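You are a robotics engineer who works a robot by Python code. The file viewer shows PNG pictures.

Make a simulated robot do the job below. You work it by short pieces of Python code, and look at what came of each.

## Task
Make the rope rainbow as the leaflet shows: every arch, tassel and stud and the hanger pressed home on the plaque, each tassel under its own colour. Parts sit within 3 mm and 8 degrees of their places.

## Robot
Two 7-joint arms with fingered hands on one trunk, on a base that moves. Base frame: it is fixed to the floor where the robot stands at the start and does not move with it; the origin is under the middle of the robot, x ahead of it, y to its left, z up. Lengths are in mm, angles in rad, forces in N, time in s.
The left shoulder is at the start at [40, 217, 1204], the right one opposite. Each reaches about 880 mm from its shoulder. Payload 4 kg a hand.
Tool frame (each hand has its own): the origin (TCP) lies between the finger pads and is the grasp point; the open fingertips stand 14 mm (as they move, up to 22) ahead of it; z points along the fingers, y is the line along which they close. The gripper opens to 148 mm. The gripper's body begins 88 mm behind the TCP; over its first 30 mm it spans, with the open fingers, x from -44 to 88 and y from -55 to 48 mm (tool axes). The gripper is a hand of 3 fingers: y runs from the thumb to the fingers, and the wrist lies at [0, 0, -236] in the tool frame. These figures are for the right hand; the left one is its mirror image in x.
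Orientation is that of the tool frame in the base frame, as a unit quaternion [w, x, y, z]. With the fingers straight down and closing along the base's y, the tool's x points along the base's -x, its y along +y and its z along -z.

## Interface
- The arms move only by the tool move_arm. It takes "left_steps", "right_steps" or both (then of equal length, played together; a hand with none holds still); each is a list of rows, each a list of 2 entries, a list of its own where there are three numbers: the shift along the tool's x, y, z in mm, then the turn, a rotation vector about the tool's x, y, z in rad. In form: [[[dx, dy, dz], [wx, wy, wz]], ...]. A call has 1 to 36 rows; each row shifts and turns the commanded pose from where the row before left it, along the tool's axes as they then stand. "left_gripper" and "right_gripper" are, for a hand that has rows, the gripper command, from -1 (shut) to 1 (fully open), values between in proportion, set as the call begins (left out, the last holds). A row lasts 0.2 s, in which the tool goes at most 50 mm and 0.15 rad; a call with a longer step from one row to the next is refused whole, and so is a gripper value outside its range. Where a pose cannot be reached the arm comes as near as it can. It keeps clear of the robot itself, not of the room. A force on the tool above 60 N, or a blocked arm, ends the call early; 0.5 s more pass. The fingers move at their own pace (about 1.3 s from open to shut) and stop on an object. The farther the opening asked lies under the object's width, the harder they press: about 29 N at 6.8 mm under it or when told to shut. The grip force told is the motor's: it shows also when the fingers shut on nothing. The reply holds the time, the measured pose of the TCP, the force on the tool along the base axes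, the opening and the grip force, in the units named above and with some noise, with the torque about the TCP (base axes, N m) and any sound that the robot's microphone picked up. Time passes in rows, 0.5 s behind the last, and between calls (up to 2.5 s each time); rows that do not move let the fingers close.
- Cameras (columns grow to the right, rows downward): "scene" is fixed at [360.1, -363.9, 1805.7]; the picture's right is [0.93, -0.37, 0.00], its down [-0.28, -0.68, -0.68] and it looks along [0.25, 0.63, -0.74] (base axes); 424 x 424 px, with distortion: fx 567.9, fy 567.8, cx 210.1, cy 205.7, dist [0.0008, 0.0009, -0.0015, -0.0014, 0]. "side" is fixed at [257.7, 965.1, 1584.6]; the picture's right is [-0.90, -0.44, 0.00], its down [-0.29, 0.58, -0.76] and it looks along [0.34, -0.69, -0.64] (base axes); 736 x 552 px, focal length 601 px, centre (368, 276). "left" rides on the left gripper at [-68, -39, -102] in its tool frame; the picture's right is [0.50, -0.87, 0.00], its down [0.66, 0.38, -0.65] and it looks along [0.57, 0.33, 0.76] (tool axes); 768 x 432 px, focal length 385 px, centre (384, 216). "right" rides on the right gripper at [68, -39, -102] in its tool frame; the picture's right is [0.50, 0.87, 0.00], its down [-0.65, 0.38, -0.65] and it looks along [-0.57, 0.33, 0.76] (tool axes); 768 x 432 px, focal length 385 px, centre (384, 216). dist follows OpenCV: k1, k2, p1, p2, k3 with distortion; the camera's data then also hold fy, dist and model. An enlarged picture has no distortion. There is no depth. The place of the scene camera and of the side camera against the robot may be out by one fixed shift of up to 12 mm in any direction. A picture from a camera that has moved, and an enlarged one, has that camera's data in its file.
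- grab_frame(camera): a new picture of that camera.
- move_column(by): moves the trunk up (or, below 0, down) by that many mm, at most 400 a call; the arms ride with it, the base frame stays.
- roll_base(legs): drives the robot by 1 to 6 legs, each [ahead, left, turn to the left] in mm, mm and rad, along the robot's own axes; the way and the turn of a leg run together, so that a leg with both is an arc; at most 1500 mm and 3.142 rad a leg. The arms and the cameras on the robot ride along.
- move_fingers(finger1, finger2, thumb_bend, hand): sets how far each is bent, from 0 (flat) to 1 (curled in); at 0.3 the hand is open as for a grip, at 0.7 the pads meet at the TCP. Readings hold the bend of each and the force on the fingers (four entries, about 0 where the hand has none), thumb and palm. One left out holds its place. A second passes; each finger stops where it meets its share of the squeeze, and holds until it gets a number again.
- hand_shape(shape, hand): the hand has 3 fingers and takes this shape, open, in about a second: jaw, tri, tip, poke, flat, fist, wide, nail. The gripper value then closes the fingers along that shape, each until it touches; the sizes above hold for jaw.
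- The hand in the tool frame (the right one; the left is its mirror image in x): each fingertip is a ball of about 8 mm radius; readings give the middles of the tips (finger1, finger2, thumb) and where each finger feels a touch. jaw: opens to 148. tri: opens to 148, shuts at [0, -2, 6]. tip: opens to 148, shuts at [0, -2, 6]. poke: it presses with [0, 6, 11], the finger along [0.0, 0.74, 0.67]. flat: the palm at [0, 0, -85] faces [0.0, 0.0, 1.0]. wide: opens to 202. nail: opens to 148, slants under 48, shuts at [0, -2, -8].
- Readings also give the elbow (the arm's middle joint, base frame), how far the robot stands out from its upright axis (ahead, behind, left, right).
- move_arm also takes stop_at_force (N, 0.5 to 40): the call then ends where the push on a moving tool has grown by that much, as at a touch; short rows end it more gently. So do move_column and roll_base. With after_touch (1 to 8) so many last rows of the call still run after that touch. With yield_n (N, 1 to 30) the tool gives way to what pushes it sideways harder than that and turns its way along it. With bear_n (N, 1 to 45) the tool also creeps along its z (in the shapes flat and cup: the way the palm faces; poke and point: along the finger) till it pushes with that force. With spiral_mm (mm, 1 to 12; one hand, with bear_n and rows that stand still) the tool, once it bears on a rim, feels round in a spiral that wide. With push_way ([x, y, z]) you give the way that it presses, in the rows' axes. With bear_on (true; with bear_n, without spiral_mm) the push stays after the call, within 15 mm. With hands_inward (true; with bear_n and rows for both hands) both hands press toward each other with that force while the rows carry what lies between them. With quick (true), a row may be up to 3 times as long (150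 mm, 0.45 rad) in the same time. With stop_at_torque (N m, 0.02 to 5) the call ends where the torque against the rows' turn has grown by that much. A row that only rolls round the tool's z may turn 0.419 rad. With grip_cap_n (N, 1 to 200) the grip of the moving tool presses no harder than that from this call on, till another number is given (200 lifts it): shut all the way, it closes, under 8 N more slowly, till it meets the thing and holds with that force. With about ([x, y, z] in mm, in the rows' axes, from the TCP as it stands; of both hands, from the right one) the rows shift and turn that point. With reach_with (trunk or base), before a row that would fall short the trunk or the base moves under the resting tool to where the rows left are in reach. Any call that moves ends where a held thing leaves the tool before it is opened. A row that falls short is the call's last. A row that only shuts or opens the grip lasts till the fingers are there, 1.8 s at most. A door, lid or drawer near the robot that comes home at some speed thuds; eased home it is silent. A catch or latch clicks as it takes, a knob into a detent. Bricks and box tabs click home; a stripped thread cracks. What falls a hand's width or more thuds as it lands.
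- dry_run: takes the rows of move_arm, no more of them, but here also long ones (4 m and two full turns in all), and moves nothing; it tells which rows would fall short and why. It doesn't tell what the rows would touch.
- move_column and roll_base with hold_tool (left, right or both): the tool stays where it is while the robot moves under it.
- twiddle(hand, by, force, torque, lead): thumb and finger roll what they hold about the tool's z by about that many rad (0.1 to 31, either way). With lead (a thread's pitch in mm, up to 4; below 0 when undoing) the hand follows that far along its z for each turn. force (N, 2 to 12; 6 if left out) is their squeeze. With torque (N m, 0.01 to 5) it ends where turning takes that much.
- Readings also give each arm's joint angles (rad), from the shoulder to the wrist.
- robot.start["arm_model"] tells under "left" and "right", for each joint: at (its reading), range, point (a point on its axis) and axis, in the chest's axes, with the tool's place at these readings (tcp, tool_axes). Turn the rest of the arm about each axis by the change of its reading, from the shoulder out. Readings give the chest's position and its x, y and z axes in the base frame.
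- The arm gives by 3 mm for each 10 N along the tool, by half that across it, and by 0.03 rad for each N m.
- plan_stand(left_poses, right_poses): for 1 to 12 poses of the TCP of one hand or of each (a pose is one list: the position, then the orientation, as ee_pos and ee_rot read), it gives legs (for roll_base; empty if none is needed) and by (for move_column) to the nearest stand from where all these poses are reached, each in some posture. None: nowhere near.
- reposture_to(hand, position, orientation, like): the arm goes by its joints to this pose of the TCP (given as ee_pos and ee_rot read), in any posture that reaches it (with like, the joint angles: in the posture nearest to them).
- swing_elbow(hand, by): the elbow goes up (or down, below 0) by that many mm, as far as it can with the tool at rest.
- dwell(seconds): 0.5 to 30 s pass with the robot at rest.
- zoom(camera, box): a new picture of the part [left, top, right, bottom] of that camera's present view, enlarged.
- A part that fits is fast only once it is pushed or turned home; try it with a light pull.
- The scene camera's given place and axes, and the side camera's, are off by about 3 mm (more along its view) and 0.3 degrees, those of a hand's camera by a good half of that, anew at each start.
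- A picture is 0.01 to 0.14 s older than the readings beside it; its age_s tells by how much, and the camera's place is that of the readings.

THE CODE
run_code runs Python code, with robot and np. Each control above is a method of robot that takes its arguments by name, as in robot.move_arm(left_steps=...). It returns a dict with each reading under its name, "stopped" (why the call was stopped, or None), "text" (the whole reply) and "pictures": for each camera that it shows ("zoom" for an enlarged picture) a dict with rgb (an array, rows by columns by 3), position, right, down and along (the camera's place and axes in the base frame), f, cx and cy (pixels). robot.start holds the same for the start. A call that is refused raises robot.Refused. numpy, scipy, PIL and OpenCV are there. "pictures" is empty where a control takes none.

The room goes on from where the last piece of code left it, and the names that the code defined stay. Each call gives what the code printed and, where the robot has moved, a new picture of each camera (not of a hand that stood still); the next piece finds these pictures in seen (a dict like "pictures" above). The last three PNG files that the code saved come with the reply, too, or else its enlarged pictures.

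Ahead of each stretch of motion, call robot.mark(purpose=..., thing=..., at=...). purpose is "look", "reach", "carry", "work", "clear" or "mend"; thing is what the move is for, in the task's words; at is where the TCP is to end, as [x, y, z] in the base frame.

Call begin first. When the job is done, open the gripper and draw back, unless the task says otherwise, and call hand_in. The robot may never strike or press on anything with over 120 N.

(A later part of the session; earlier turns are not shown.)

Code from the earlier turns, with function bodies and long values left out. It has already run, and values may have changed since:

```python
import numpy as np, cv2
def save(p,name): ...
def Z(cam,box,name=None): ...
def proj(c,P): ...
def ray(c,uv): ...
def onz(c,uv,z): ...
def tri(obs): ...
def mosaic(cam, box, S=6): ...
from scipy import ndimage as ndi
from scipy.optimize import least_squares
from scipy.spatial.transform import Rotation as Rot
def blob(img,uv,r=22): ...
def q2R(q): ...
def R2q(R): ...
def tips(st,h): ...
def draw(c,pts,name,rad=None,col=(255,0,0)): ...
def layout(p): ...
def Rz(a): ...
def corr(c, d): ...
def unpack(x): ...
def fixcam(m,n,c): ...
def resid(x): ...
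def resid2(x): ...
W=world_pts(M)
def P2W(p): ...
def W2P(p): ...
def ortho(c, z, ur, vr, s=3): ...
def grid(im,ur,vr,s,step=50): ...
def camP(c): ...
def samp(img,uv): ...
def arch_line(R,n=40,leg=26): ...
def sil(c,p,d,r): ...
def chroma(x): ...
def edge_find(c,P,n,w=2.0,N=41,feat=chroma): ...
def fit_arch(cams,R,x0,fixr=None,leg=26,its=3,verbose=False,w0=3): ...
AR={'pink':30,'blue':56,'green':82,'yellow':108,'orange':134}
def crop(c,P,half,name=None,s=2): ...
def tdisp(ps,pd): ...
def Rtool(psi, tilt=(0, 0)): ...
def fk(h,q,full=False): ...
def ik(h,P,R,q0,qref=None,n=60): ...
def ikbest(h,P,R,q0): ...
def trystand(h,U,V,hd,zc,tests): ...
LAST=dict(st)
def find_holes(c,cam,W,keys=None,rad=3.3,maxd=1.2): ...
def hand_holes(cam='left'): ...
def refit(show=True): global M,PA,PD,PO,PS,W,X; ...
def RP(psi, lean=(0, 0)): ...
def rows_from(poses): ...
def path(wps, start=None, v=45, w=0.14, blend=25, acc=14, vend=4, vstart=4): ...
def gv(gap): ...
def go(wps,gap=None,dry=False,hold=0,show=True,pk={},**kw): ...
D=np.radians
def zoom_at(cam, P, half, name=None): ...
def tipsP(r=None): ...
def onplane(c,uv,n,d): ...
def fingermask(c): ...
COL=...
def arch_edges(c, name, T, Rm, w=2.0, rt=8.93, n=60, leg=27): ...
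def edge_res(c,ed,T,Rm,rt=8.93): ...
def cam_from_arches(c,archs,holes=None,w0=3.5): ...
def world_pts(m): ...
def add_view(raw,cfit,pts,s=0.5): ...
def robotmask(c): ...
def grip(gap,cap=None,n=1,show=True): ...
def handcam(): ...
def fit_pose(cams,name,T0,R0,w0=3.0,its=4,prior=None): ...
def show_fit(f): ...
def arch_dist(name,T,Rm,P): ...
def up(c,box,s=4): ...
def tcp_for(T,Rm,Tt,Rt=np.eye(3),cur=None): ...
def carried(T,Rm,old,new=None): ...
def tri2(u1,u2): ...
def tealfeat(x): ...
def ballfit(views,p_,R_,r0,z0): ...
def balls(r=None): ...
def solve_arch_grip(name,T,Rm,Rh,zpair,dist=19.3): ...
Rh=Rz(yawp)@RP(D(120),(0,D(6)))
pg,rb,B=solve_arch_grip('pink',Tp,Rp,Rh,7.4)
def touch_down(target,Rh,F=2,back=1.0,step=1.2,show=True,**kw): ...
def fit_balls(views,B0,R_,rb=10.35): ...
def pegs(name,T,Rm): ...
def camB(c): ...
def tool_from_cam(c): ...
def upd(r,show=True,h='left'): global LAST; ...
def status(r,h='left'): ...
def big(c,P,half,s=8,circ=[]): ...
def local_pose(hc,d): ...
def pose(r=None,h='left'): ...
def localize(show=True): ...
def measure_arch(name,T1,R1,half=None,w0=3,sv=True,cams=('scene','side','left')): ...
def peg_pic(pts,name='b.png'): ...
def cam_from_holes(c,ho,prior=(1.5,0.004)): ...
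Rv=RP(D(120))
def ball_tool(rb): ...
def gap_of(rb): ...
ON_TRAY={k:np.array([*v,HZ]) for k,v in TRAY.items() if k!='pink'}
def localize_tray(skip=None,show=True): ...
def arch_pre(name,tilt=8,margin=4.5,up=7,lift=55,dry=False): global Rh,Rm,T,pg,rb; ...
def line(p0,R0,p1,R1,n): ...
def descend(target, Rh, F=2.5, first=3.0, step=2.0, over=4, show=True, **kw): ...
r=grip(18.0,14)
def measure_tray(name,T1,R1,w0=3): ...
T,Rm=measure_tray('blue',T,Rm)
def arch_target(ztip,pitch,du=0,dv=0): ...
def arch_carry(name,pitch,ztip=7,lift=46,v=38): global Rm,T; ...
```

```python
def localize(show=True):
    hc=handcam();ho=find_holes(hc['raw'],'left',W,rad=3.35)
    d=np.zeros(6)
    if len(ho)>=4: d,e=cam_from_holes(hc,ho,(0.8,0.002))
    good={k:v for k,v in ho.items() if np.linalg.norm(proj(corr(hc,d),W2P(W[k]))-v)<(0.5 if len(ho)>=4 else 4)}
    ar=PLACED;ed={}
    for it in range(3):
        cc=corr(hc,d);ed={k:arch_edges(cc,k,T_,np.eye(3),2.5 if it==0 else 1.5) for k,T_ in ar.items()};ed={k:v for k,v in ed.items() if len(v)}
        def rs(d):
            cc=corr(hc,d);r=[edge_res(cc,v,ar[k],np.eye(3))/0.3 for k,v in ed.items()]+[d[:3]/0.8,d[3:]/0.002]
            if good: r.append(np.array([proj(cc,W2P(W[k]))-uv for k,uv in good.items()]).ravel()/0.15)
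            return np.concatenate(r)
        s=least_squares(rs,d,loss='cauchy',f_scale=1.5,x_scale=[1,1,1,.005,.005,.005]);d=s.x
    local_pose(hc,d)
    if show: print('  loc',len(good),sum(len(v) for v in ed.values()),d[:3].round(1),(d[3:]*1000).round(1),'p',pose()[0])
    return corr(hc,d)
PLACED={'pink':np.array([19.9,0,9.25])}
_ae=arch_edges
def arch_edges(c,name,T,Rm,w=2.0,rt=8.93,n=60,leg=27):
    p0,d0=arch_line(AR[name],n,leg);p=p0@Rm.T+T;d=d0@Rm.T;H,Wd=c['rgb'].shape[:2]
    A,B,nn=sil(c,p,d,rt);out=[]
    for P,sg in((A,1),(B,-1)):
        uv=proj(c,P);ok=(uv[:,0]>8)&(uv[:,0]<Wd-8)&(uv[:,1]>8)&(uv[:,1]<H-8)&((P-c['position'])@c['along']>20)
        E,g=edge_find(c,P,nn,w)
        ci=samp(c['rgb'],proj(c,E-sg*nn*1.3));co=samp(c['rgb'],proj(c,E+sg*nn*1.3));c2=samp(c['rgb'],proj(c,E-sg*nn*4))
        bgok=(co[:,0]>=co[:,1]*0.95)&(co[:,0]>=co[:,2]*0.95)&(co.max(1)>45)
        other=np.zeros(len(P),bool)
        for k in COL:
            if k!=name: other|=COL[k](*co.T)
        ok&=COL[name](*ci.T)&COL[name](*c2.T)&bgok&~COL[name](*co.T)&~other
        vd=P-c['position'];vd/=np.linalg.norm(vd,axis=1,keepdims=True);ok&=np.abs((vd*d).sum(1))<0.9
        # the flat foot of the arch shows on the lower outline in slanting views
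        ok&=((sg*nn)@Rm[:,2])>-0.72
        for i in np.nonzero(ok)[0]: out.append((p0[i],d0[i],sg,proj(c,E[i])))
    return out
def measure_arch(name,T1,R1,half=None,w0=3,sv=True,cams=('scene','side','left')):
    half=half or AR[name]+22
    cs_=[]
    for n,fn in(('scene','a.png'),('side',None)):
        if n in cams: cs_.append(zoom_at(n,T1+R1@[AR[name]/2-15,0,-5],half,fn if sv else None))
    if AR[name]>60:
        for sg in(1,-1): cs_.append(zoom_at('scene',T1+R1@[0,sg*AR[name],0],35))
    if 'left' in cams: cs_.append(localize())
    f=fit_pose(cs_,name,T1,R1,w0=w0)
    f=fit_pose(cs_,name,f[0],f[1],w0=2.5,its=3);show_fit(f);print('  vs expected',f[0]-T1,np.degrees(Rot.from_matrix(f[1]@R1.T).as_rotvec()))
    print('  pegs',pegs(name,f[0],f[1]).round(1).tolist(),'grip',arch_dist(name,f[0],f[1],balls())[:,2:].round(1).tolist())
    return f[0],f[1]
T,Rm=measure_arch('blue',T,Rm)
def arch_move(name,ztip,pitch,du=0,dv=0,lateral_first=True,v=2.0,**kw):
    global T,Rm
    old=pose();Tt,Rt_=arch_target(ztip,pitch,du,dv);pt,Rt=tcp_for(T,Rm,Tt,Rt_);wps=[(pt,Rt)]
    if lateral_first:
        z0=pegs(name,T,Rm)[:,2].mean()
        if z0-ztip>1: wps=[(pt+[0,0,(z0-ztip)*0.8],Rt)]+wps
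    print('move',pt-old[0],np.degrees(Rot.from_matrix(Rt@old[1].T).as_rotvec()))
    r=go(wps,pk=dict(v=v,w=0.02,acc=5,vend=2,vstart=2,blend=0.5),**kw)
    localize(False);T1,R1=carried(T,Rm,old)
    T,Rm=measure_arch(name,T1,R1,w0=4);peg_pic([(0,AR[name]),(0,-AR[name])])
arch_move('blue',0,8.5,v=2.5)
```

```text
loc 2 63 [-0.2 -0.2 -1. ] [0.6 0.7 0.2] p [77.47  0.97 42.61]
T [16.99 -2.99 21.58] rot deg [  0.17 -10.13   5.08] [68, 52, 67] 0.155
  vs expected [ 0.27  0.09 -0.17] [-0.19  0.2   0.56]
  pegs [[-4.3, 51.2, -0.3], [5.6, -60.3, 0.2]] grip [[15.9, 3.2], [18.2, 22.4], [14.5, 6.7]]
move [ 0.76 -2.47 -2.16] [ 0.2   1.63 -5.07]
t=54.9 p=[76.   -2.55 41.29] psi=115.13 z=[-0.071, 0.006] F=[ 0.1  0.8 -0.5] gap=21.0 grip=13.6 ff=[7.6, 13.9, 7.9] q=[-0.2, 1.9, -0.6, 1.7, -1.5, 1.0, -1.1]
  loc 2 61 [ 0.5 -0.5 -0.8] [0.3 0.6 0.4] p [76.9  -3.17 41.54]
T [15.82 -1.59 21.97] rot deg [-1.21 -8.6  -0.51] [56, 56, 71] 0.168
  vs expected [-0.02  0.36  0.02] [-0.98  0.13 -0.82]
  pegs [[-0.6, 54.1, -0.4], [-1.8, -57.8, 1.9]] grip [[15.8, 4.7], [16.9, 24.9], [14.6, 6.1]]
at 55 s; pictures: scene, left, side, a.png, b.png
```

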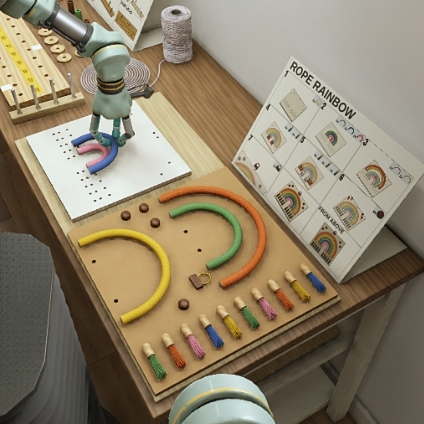

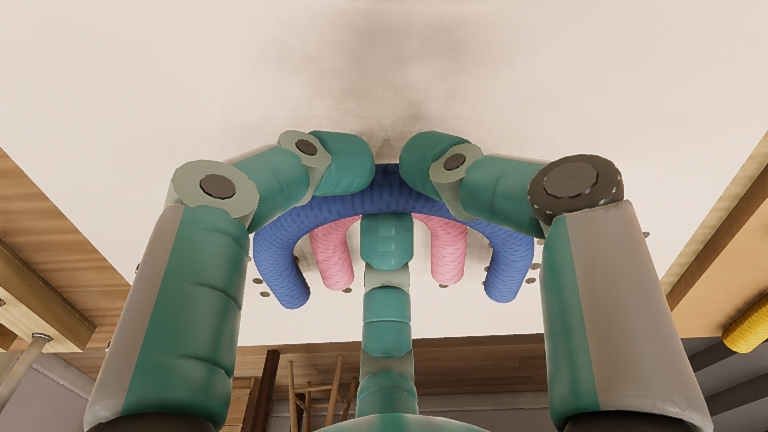

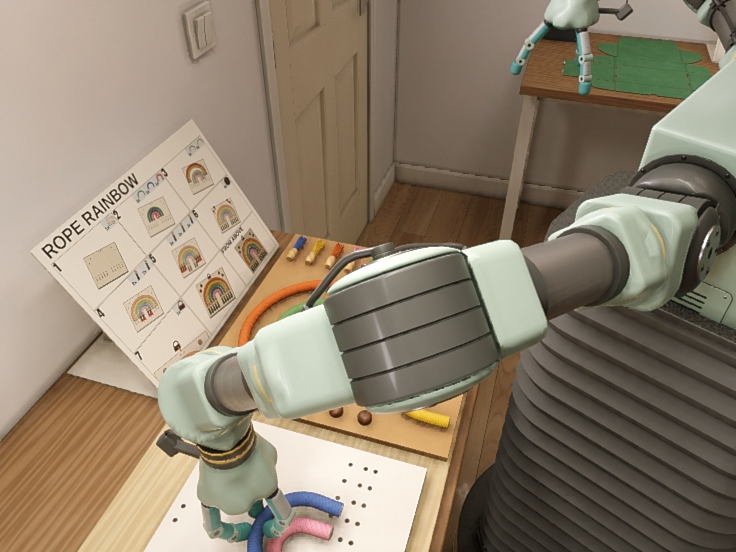

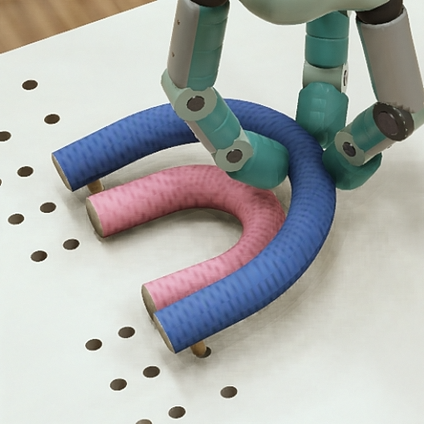

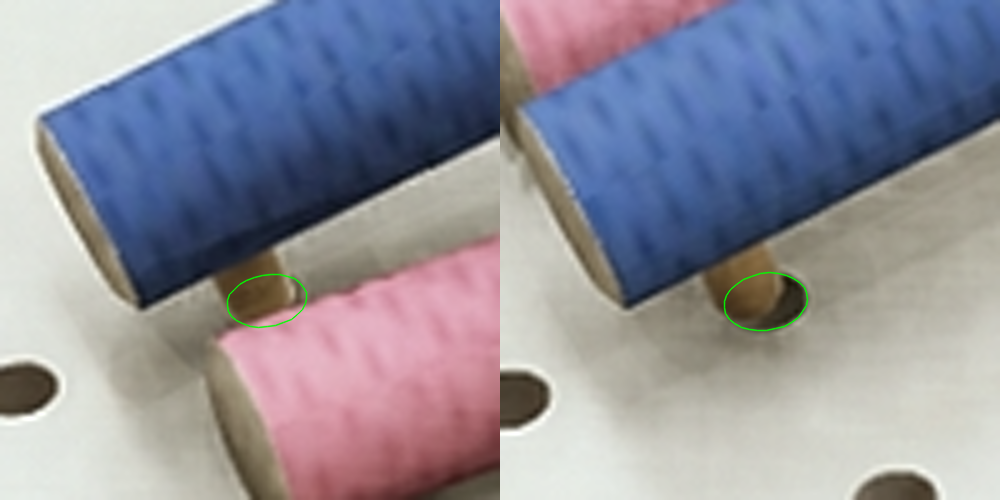

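```python
arch_move('blue',-4,6.5,du=0.2,dv=0.2,v=2.5,hold=2)
```

```text
move [ 2.86  2.03 -7.7 ] [1.18 2.1  0.58]
t=56.7 p=[78.49  0.24 31.95] psi=115.29 z=[-0.108, 0.024] F=[-0.1 -0.5  0.3] gap=22.2 grip=13.1 ff=[7.0, 15.2, 8.9] q=[-0.3, 1.9, -0.5, 1.6, -1.5, 1.1, -1.1]
  loc 2 75 [-0.2 -0.9 -1.8] [ 1.   0.4 -0.4] p [80.58  0.18 32.42]
T [18.58  0.93 16.73] rot deg [-1.61 -4.98  0.43] [59, 51, 73] 0.175
  vs expected [-0.21 -0.89  1.63] [-1.52  1.52  0.65]
  pegs [[-0.1, 56.2, -4.9], [0.6, -55.7, -1.7]] grip [[16.1, 6.7], [16.8, 23.2], [14.4, 5.3]]
at 57 s; pictures: scene, left, side, a.png, b.png
```

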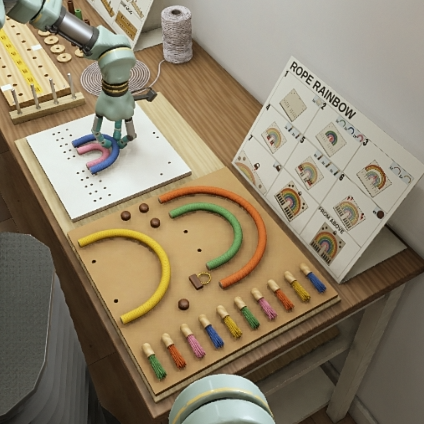

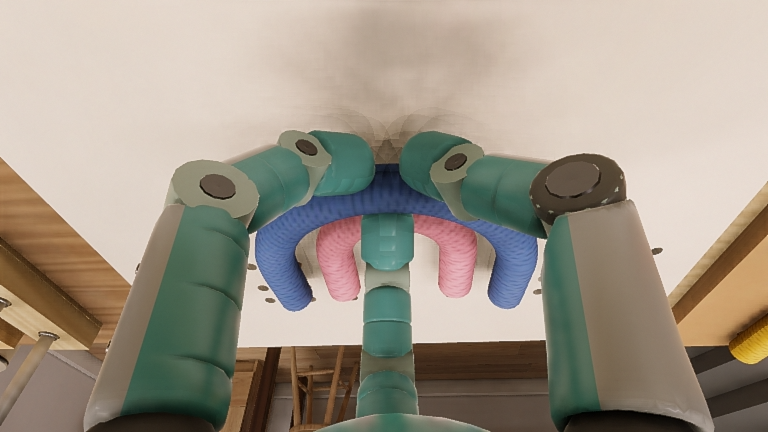

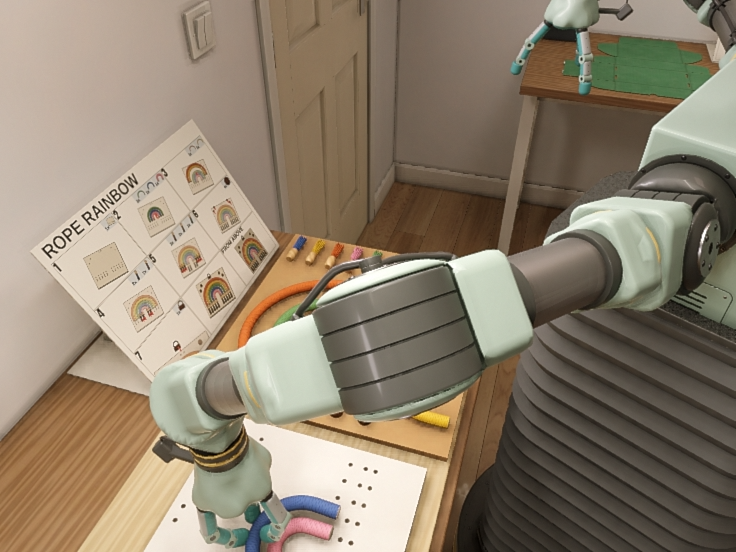

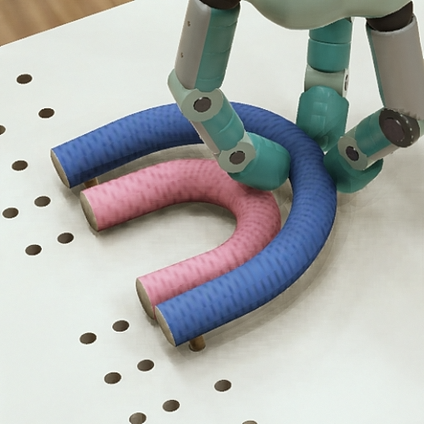

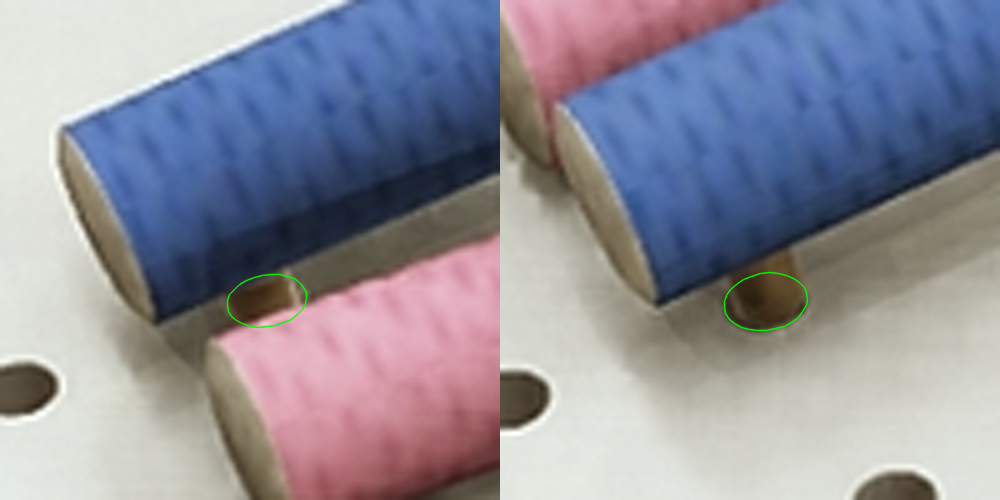

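```python
def arch_release(name,up=46):
    global T,Rm
    p,R=pose();tgt=np.array([20+AR[name]+2.3,0,up])
    robot.mark(purpose='clear',thing=name+' arch',at=P2W(tgt).tolist())
    r=go([(p+[0,0,1.0],R,1.0),(tgt,Rv)],gap=28,pk=dict(v=10,acc=5,vend=3,vstart=1,blend=0.5))
    T,Rm=measure_arch(name,np.array([20,0,10.]),np.eye(3),w0=3);peg_pic([(0,AR[name]),(0,-AR[name])])
arch_release('blue')
```

```text
t=58.1 p=[75.97 -1.18 46.38] psi=119.98 z=[-0.003, -0.002] F=[-0.4 -0.4  0.4] gap=28.3 grip=0.0 ff=[0.1, 0.0, 0.1] q=[-0.1, 1.9, -0.7, 1.8, -1.5, 0.9, -0.9]
  loc 9 121 [-0.  -0.7 -0.8] [-1.  -0.3 -0.7] p [76.93 -1.1  46.55]
T [19.66  0.44  8.92] rot deg [-0.3   0.18  0.13] [91, 56, 77] 0.167
  vs expected [-0.34  0.44 -1.08] [-0.3   0.18  0.13]
  pegs [[-0.5, 56.3, -9.7], [-0.3, -55.7, -9.1]] grip [[33.6, 62.7], [37.8, 50.0], [32.9, 60.7]]
at 58 s; pictures: scene, left, side, a.png, b.png
```

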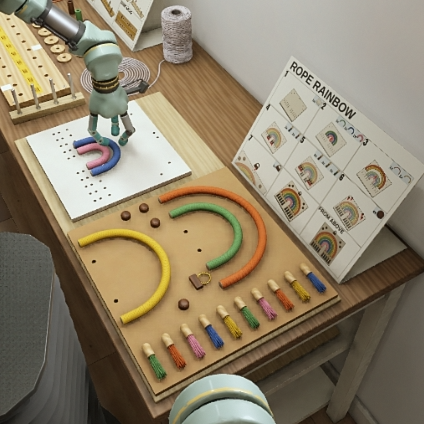

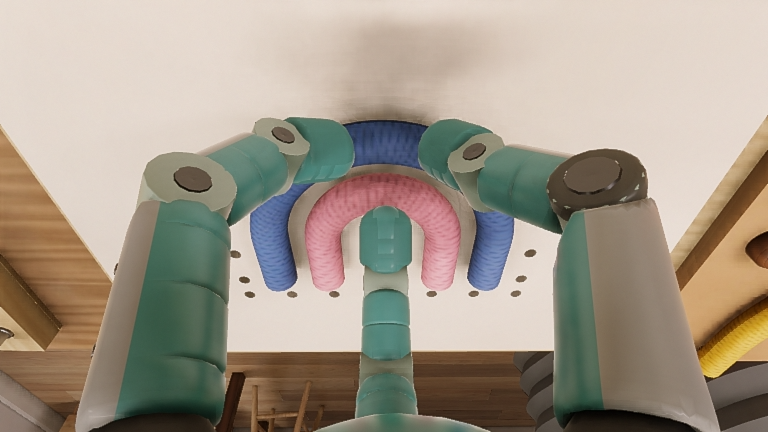

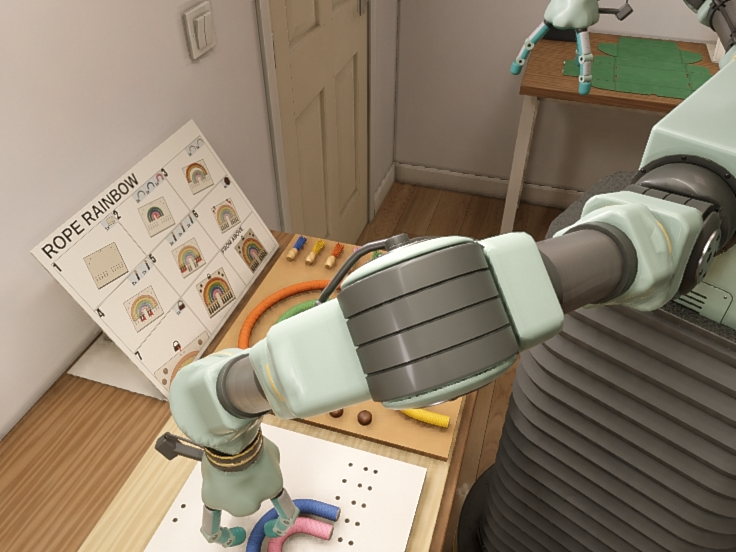

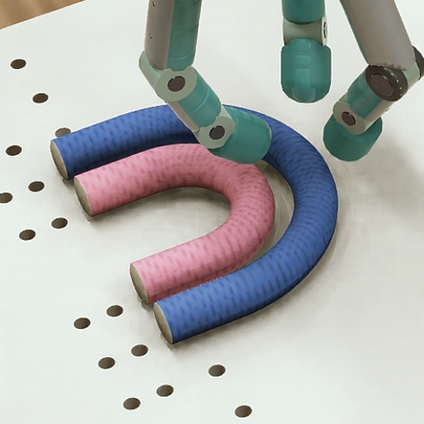

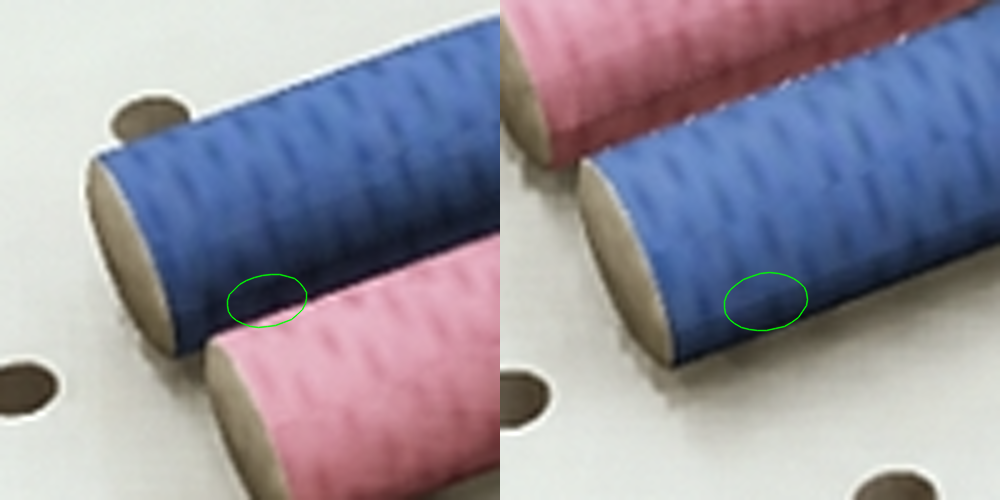

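```python
def press(xy,thing,zc=35.5,F=18,Rh=None,step=2.0):
    Rh=Rv if Rh is None else Rh
    p,R=pose();robot.mark(purpose='work',thing=thing,at=P2W([xy[0],xy[1],zc]).tolist())
    mid=np.array([xy[0],xy[1],min(p[2]-2,zc+6)]);n1=max(2,int(np.ceil(np.linalg.norm(mid-p)/4)))
    end=np.array([xy[0],xy[1],zc-12]);ps=[(p,R)]+line(p,R,mid,Rh,n1)+line(mid,Rh,end,Rh,int((mid[2]-end[2])/step))
    r=upd(robot.move_arm(left_steps=rows_from(ps),stop_at_force=F,left_gripper=-1,grip_cap_n=14))
    return 'snap' in r['text']
ok=press((78.3,0),'blue arch');print(ok)
T,Rm=measure_arch('blue',T,Rm,w0=2)
```

```text
t=60.8 p=[80.46  0.76 35.71] psi=119.89 z=[0.004, 0.001] F=[-1.3 -0.6  4.4] gap=0.0 grip=14.1 ff=[0.1, 0.0, 0.0] q=[-0.1, 1.9, -0.7, 1.7, -1.5, 0.9, -0.9]
   >> heard: snap
   >> stopped in row 11 (left hand): the force on the tool changed by as much as was asked; the commanded pose now lies on the row's line, as far along as the tool got
True
  loc 3 92 [ 0.5  0.5 -0.6] [-1.2 -0.5 -2.1] p [80.38  0.36 36.62]
T [20.2   0.14  9.19] rot deg [-0.3   0.11 -0.32] [82, 49, 24] 0.176
  vs expected [ 0.55 -0.3   0.27] [ 0.   -0.07 -0.45]
  pegs [[0.5, 56.2, -9.5], [-0.1, -55.8, -8.9]] grip [[20.9, 61.6], [18.0, 73.2], [19.8, 63.7]]
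at 61 s; pictures: scene, left, side, a.png
```

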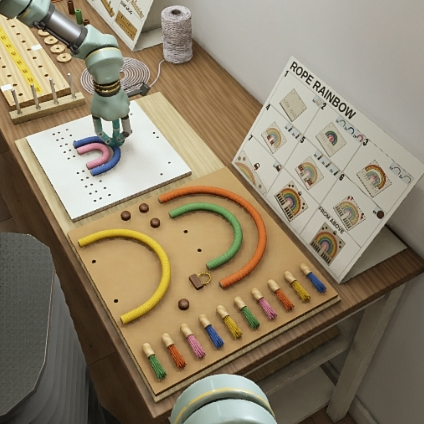

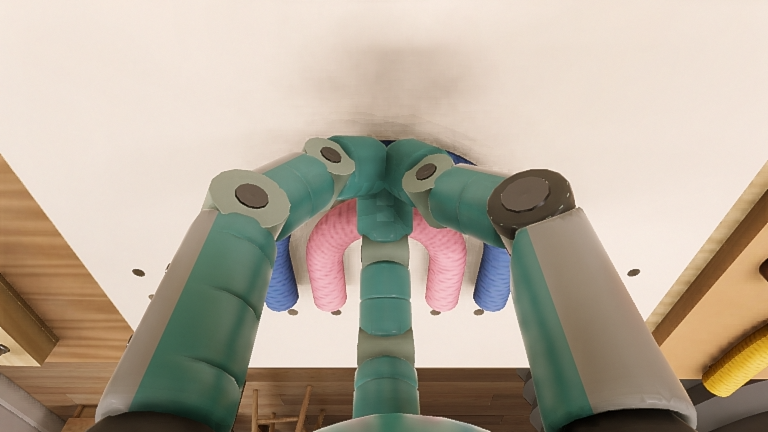

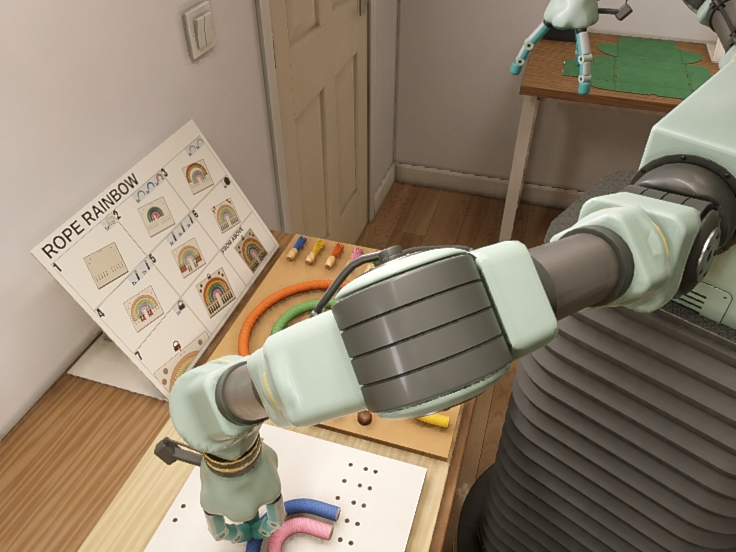

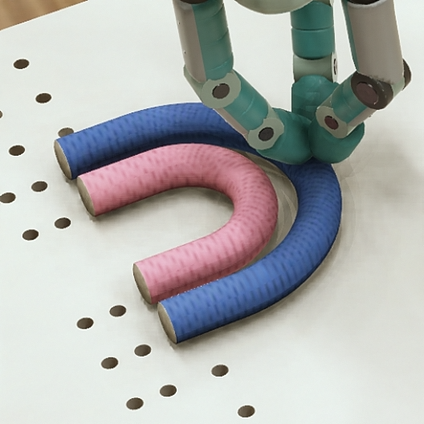

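```python
PLACED['blue']=np.array([19.9,0,9.25])
arch_pre('green',up=11)
```

```text
[ 208.1  -347.     16.72] 21.732896283001214 20.865792566002426 [-1.16 14.01 -1.16]
15 every row is in reach
left fingertips at the last pose, as now bent (base frame): [[729.0, 382.0, 862.0], [720.0, 375.0, 863.0], [730.0, 371.0, 862.0]]
t=67.1 p=[ 205.32 -346.72   26.54] psi=119.86 z=[-0.135, 0.004] F=[ 0.7 -1.  -0.2] gap=28.4 grip=0.0 ff=[0.0, 0.1, 0.0] q=[1.2, 0.8, -1.3, 1.3, -2.3, 1.9, -0.8]
  loc {'green': 78, 'orange': 79} 5 [-0.2 -2.3 -1.3] [-1.6  0.8 -0.6] p [ 207.63 -346.59   25.81]
err [-0.46  0.41 -1.91]
[[ 20.35   8.58  22.08  22.86]
 [-21.82  14.44  26.16  33.49]
 [ 20.14   8.53  21.87  22.96]]
at 67 s; pictures: scene, left, side
```

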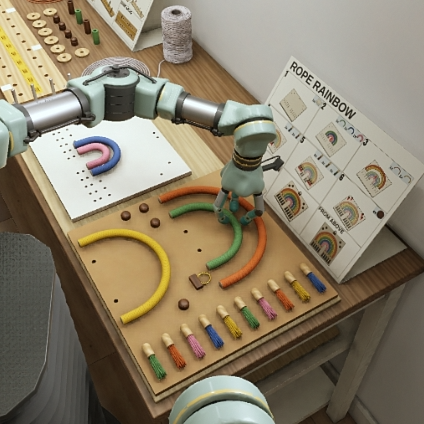

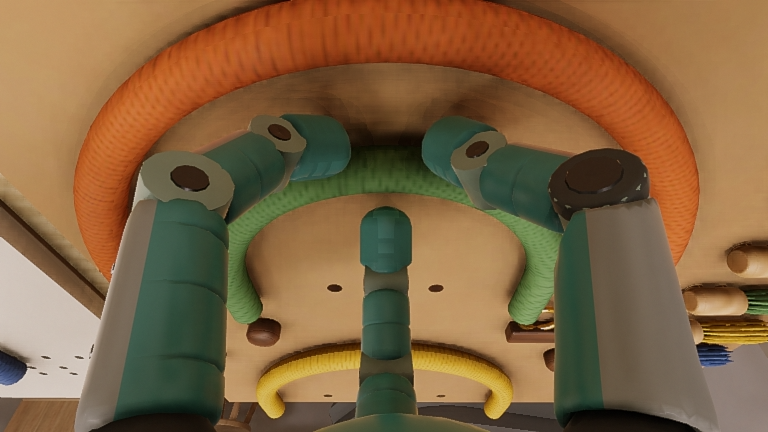

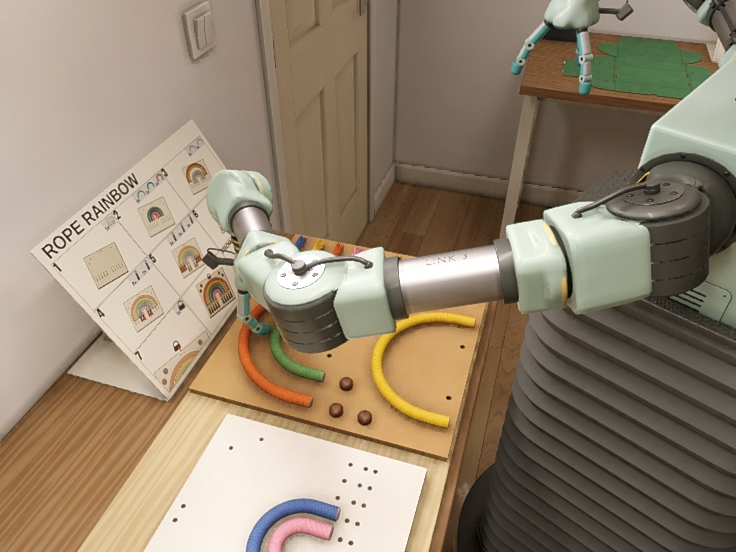

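```python
def arch_grab(name,cap=18,ask=16.5,du=0.5):
    global T,Rm
    r=descend(pg+[du,0,0],Rh,F=3,first=2);localize_tray();print(arch_dist(name,T,Rm,balls()).round(1).tolist())
    r=grip(ask,cap);print(r['left_fingertips'])
    T,Rm=measure_tray(name,T,Rm)
arch_grab('green')
```

```text
t=69.0 p=[ 207.04 -346.4    18.2 ] psi=119.79 z=[-0.138, -0.004] F=[ 0.1 -0.4  1.3] gap=29.7 grip=0.1 ff=[0.9, 0.1, 0.5] q=[1.2, 0.8, -1.3, 1.3, -2.3, 1.9, -0.8]
   >> stopped in row 7 (left hand): the force on the tool changed by as much as was asked; the commanded pose now lies on the row's line, as far along as the tool got
  loc {'green': 76, 'orange': 83} 5 [ 0.9 -2.8 -1.1] [-2.4  0.8 -2.3] p [ 209.46 -347.36   17.04]
[[20.7, 0.4, 20.7, 1.2], [-20.0, 5.8, 20.8, 16.2], [22.1, -0.1, 22.1, -0.3]]
t=69.8 p=[ 207.23 -347.68   17.05] psi=119.86 z=[-0.14, -0.004] F=[-0.  -0.   0.7] gap=22.5 grip=12.5 ff=[4.6, 9.2, 5.1] q=[1.2, 0.8, -1.3, 1.3, -2.3, 1.9, -0.8]
[[-14.3, 6.2, 3.6], [15.1, 8.6, 6.0], [0.4, -17.1, 4.6]]
  loc {'orange': 95, 'yellow': 1} 5 [-0.8 -1.6 -0.9] [-3.2  0.2 -0.4] p [ 208.65 -346.91   16.7 ]
T [ 121.57 -346.78    5.96] rot deg [0.   0.02 0.22] [77, 61, 54] 0.114
  grip [[16.0, 2.1, 16.2, 7.6], [-16.7, 4.3, 17.3, 14.5], [15.4, 1.4, 15.5, 5.2]]
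at 70 s; pictures: scene, left, side, a.png
```

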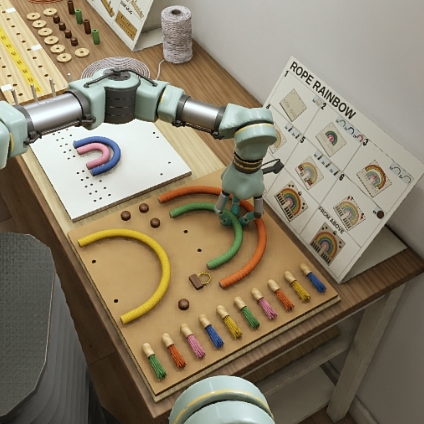

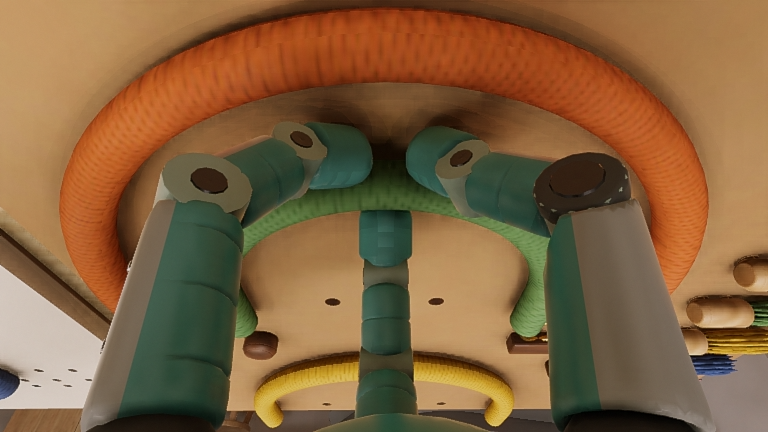

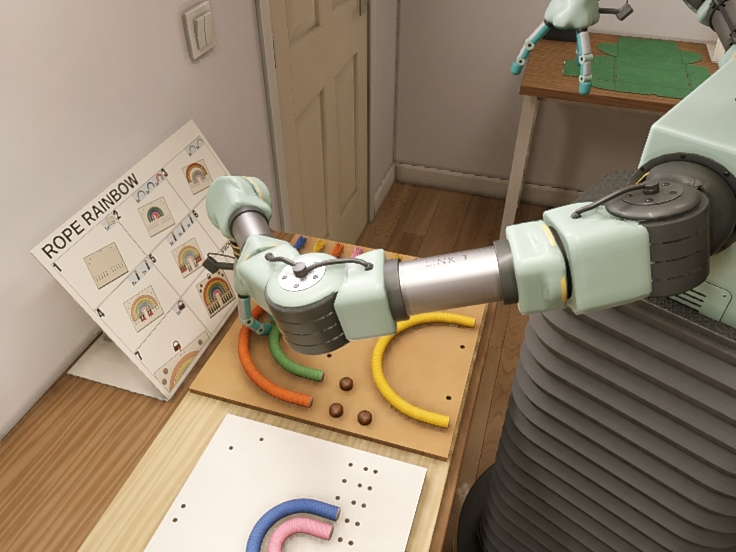

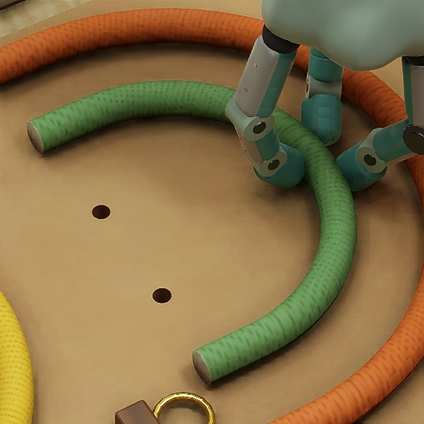

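```python
status(LAST)
def arch_lift(name,lift=48):
    global T,Rm
    old=pose();off=ON_TRAY[name]-T;off[2]=0
    robot.mark(purpose='carry',thing=name+' arch',at=P2W([20+AR[name]+4,0,32]).tolist())
    r=go([(old[0]+off*0.6+[0,0,15],old[1],6),(old[0]+off*0.6+[0,0,lift],old[1],16)],pk=dict(v=16,acc=5,vend=3,vstart=2,blend=6))
    localize_tray(skip=name);T1,R1=carried(T,Rm,old)
    T,Rm=search_arch(name,T1,R1,tray=True)
def arch_score(c,name,T_,R_):
    p0,d0=arch_line(AR[name],30,24);P=p0@R_.T+T_;uv=proj(c,P);H,Wd=c['rgb'].shape[:2]
    ok=(uv[:,0]>2)&(uv[:,0]<Wd-2)&(uv[:,1]>2)&(uv[:,1]<H-2)
    uv=np.round(uv[ok]).astype(int)
    return np.minimum(c['dt'][uv[:,1],uv[:,0]]/c['f']*((P[ok]-c['position'])@c['along']),9).sum()
def search_arch(name,T1,R1,tray=False):
    # coarse search over turns about the gripped crown, then the outline fit
    apex=T1+R1@[AR[name],0,0]
    cs_=[zoom_at(n,T1+R1@[AR[name]/2-15,0,-8],AR[name]+28,fn) for n,fn in(('scene','a.png'),('side',None))]
    hc=localize_tray(skip=name) if tray else localize()
    cs_.append(hc)
    for c in cs_:
        im=cv2.GaussianBlur(c['rgb'],(0,0),1.0).astype(float)
        c['dt']=ndi.distance_transform_edt(ndi.binary_closing(COL[name](im[...,0],im[...,1],im[...,2]),iterations=2))
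    best=(-1,None)
    for pit in np.arange(-30,7,1.5):
        for yw in np.arange(-9,9.1,1.5):
            for rl in np.arange(-6,6.1,2):
                R_=Rot.from_rotvec(D(np.array([rl,pit,yw]))).as_matrix()@R1;T_=apex-R_@[AR[name],0,0]
                s=sum(arch_score(c,name,T_,R_) for c in cs_)
                if s>best[0]: best=(s,T_,R_)
    T_,R_=best[1:]
    if AR[name]>60:
        for sg in(1,-1): cs_.append(zoom_at('scene',T_+R_@[0,sg*AR[name],0],35))
    f=fit_pose(cs_,name,T_,R_,w0=4);f=fit_pose(cs_,name,f[0],f[1],w0=2.5,its=3);show_fit(f)
    print('  vs expected',f[0]-T1,np.degrees(Rot.from_matrix(f[1]@R1.T).as_rotvec()))
    print('  pegs',pegs(name,f[0],f[1]).round(1).tolist(),'grip',arch_dist(name,f[0],f[1],balls())[:,2:].round(1).tolist())
    return f[0],f[1]
arch_lift('green')
```

```text
t=69.8 p=[ 208.65 -346.91   16.7 ] psi=119.88 z=[-0.143, -0.004] F=[-0.  -0.   0.7] gap=22.5 grip=12.5 ff=[4.6, 9.2, 5.1] q=[1.2, 0.8, -1.3, 1.3, -2.3, 1.9, -0.8]
t=71.7 p=[ 207.37 -346.13   66.12] psi=119.85 z=[-0.139, -0.004] F=[ 0.  -0.5  0.1] gap=21.8 grip=12.5 ff=[7.0, 12.3, 7.4] q=[1.3, 0.8, -1.4, 1.3, -2.3, 2.0, -0.8]
  loc {'orange': 76, 'yellow': 4} 6 [ 0.2 -0.9 -0.6] [-1.3  0.7 -1. ] p [ 208.31 -346.37   66.02]
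  loc {'orange': 77, 'yellow': 4} 6 [ 0.1 -0.9 -0.7] [-1.5  0.8 -0.8] p [ 208.32 -346.33   66.06]
T [ 121.17 -347.6    43.41] rot deg [ 0.15 -8.26  0.83] [90, 52, 45, 25, 58] 0.174
  vs expected [ -0.1   -1.33 -11.59] [ 0.14 -8.1   0.59]
  pegs [[102.8, -265.8, 22.4], [105.2, -429.8, 22.2]] grip [[14.0, 1.8], [16.8, 25.6], [15.3, 5.8]]
at 72 s; pictures: scene, left, side, a.png
```

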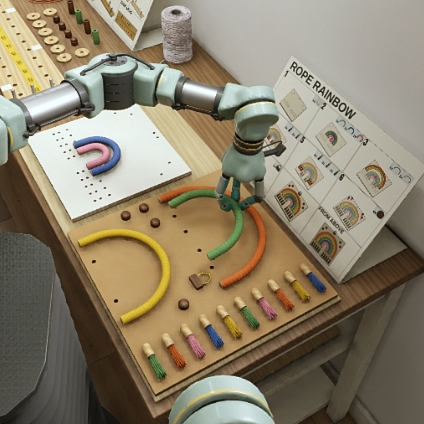

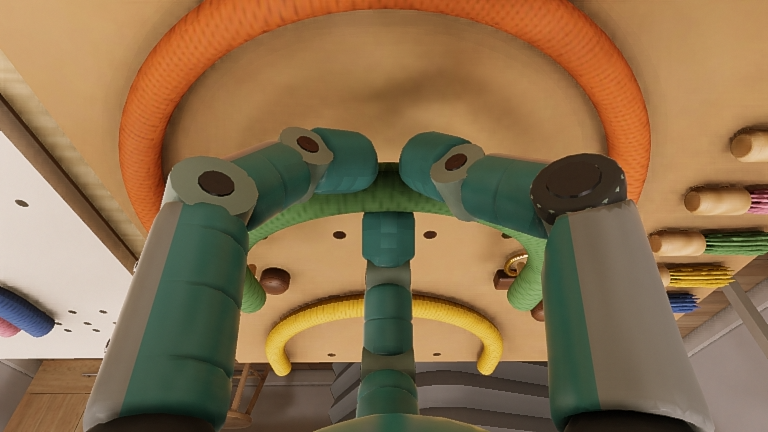

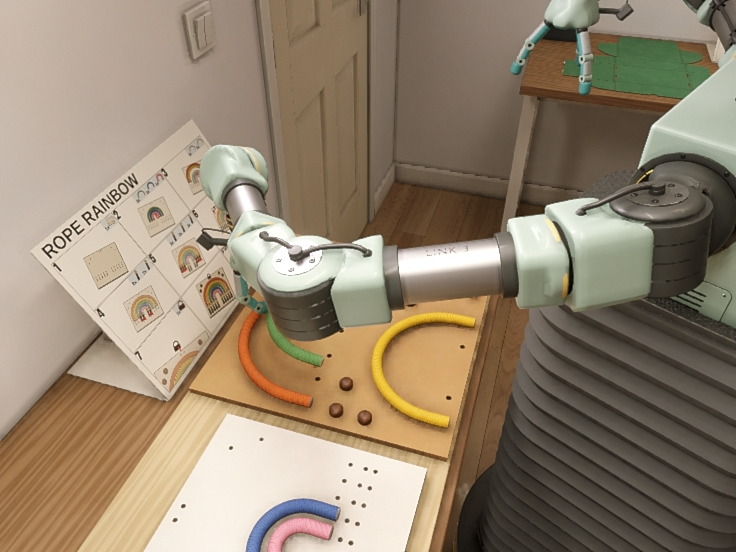

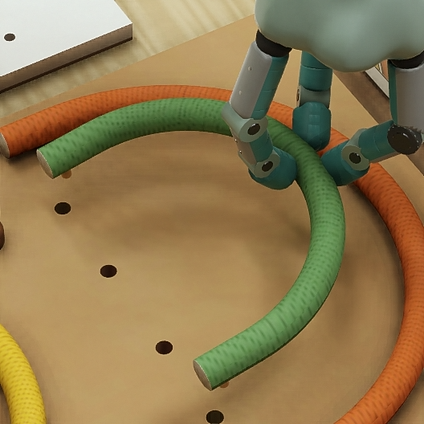

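```python
def arch_carry(name,pitch,ztip=8,clear=36,v=36):
    global T,Rm
    old=pose();Tt,Rt_=arch_target(ztip,pitch);pt,Rt=tcp_for(T,Rm,Tt,Rt_)
    robot.mark(purpose='carry',thing=name+' arch',at=P2W(pt-[0,0,ztip+4.5]).tolist())
    z0=pegs(name,T,Rm)[:,2].min();dirv=pt-old[0];dirv[2]=0;dirv/=np.linalg.norm(dirv)
    wps=[(old[0]+dirv*14+[0,0,max(4,clear-z0)],old[1],20),(pt+[0,0,clear-ztip],Rt),(pt,Rt,12)]
    pk=dict(v=v,acc=7,vend=3,vstart=3,blend=14)
    r=go(wps,dry=True,pk=pk)
    if 'every row is in reach' not in r['text']: return
    r=go(wps,pk=pk);ON_TRAY.pop(name,None)
    localize(False);T1,R1=carried(T,Rm,old)
    T,Rm=search_arch(name,T1,R1);peg_pic([(0,AR[name]),(0,-AR[name])])
arch_carry('green',4.0)
```

```text
17 every row is in reach
left fingertips at the last pose, as now bent (base frame): [[581.0, 715.0, 881.0], [558.0, 701.0, 883.0], [584.0, 693.0, 881.0]]
t=76.5 p=[105.35  -0.18  44.59] psi=118.54 z=[-0.216, -0.002] F=[0.5 0.1 0.5] gap=22.3 grip=12.7 ff=[8.5, 14.6, 7.7] q=[1.1, 1.5, -1.4, 1.4, -2.0, 1.8, -1.3]
  loc 5 143 [ 0.8 -3.  -1.4] [-1.4  0.4  1.6] p [108.14  -1.05  43.16]
T [19.78 -1.17 28.98] rot deg [-1.18 -3.   -1.51] [62, 14, 35, 20, 36] 0.149
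  vs expected [ 0.31 -0.46  1.61] [-1.06  0.76 -1.31]
  pegs [[3.0, 80.9, 7.9], [-1.4, -83.0, 11.2]] grip [[15.0, 5.7], [16.7, 26.8], [14.4, -1.3]]
at 77 s; pictures: scene, left, side, a.png, b.png
```

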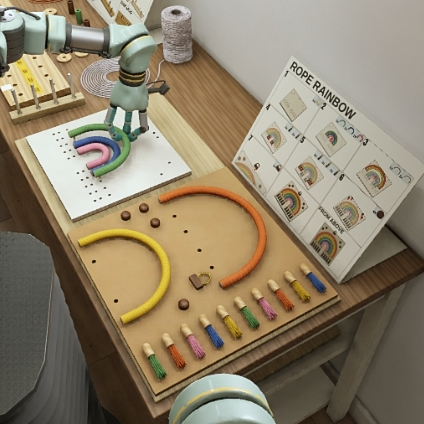

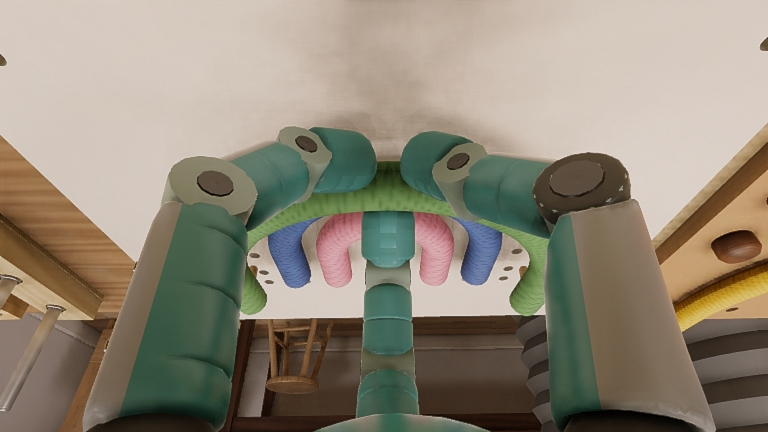

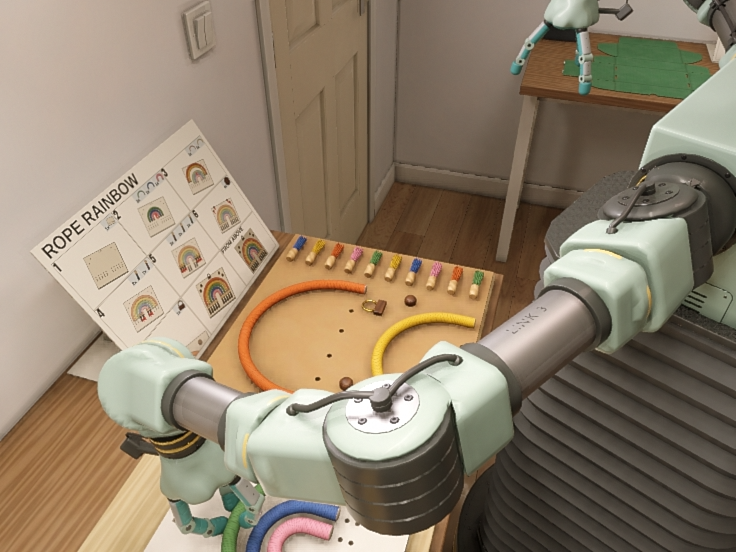

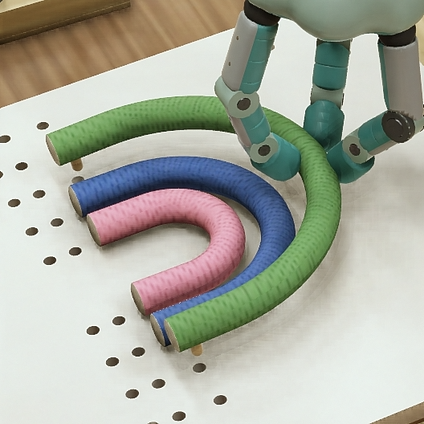

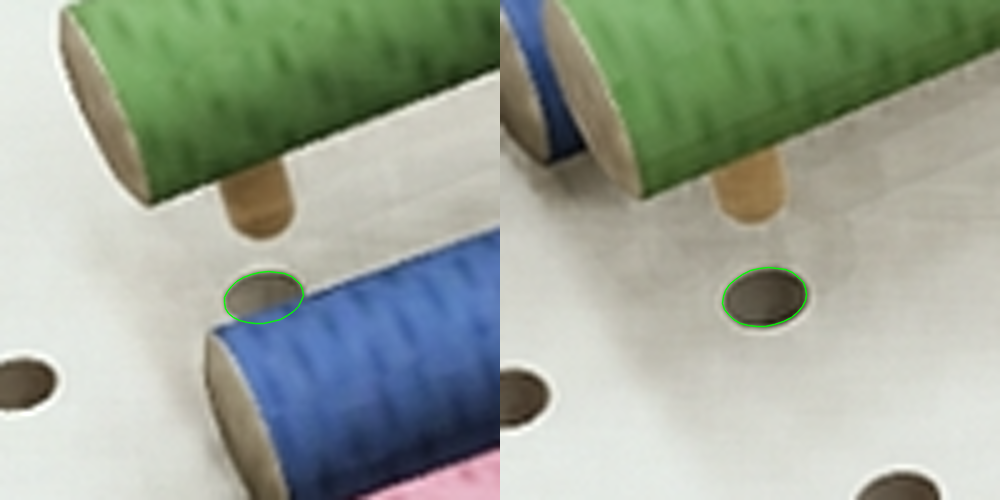

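```python
arch_move('green',-1.5,4.0,v=3.5,hold=1)
```

```text
move [-1.4   3.26 -9.18] [ 1.13 -1.    1.55]
t=78.3 p=[104.25   3.53  34.34] psi=120.21 z=[-0.203, 0.013] F=[ 0.2 -0.7 -0.4] gap=22.6 grip=12.8 ff=[8.2, 14.8, 8.0] q=[1.1, 1.5, -1.4, 1.4, -2.0, 1.7, -1.3]
  loc 0 167 [ 0.3 -0.1 -2. ] [10.   0.2 -0.5] p [106.74   3.23  34.48]
T [18.24  1.   18.93] rot deg [ 0.3  -3.07  1.24] [71, 12, 22, 43, 34] 0.088
  vs expected [-0.49  0.02  0.81] [0.09 1.28 1.21]
  pegs [[-2.5, 82.7, -0.1], [1.0, -81.3, -0.9]] grip [[15.6, 10.4], [16.7, 29.5], [14.9, 4.2]]
at 78 s; pictures: scene, left, side, a.png, b.png
```

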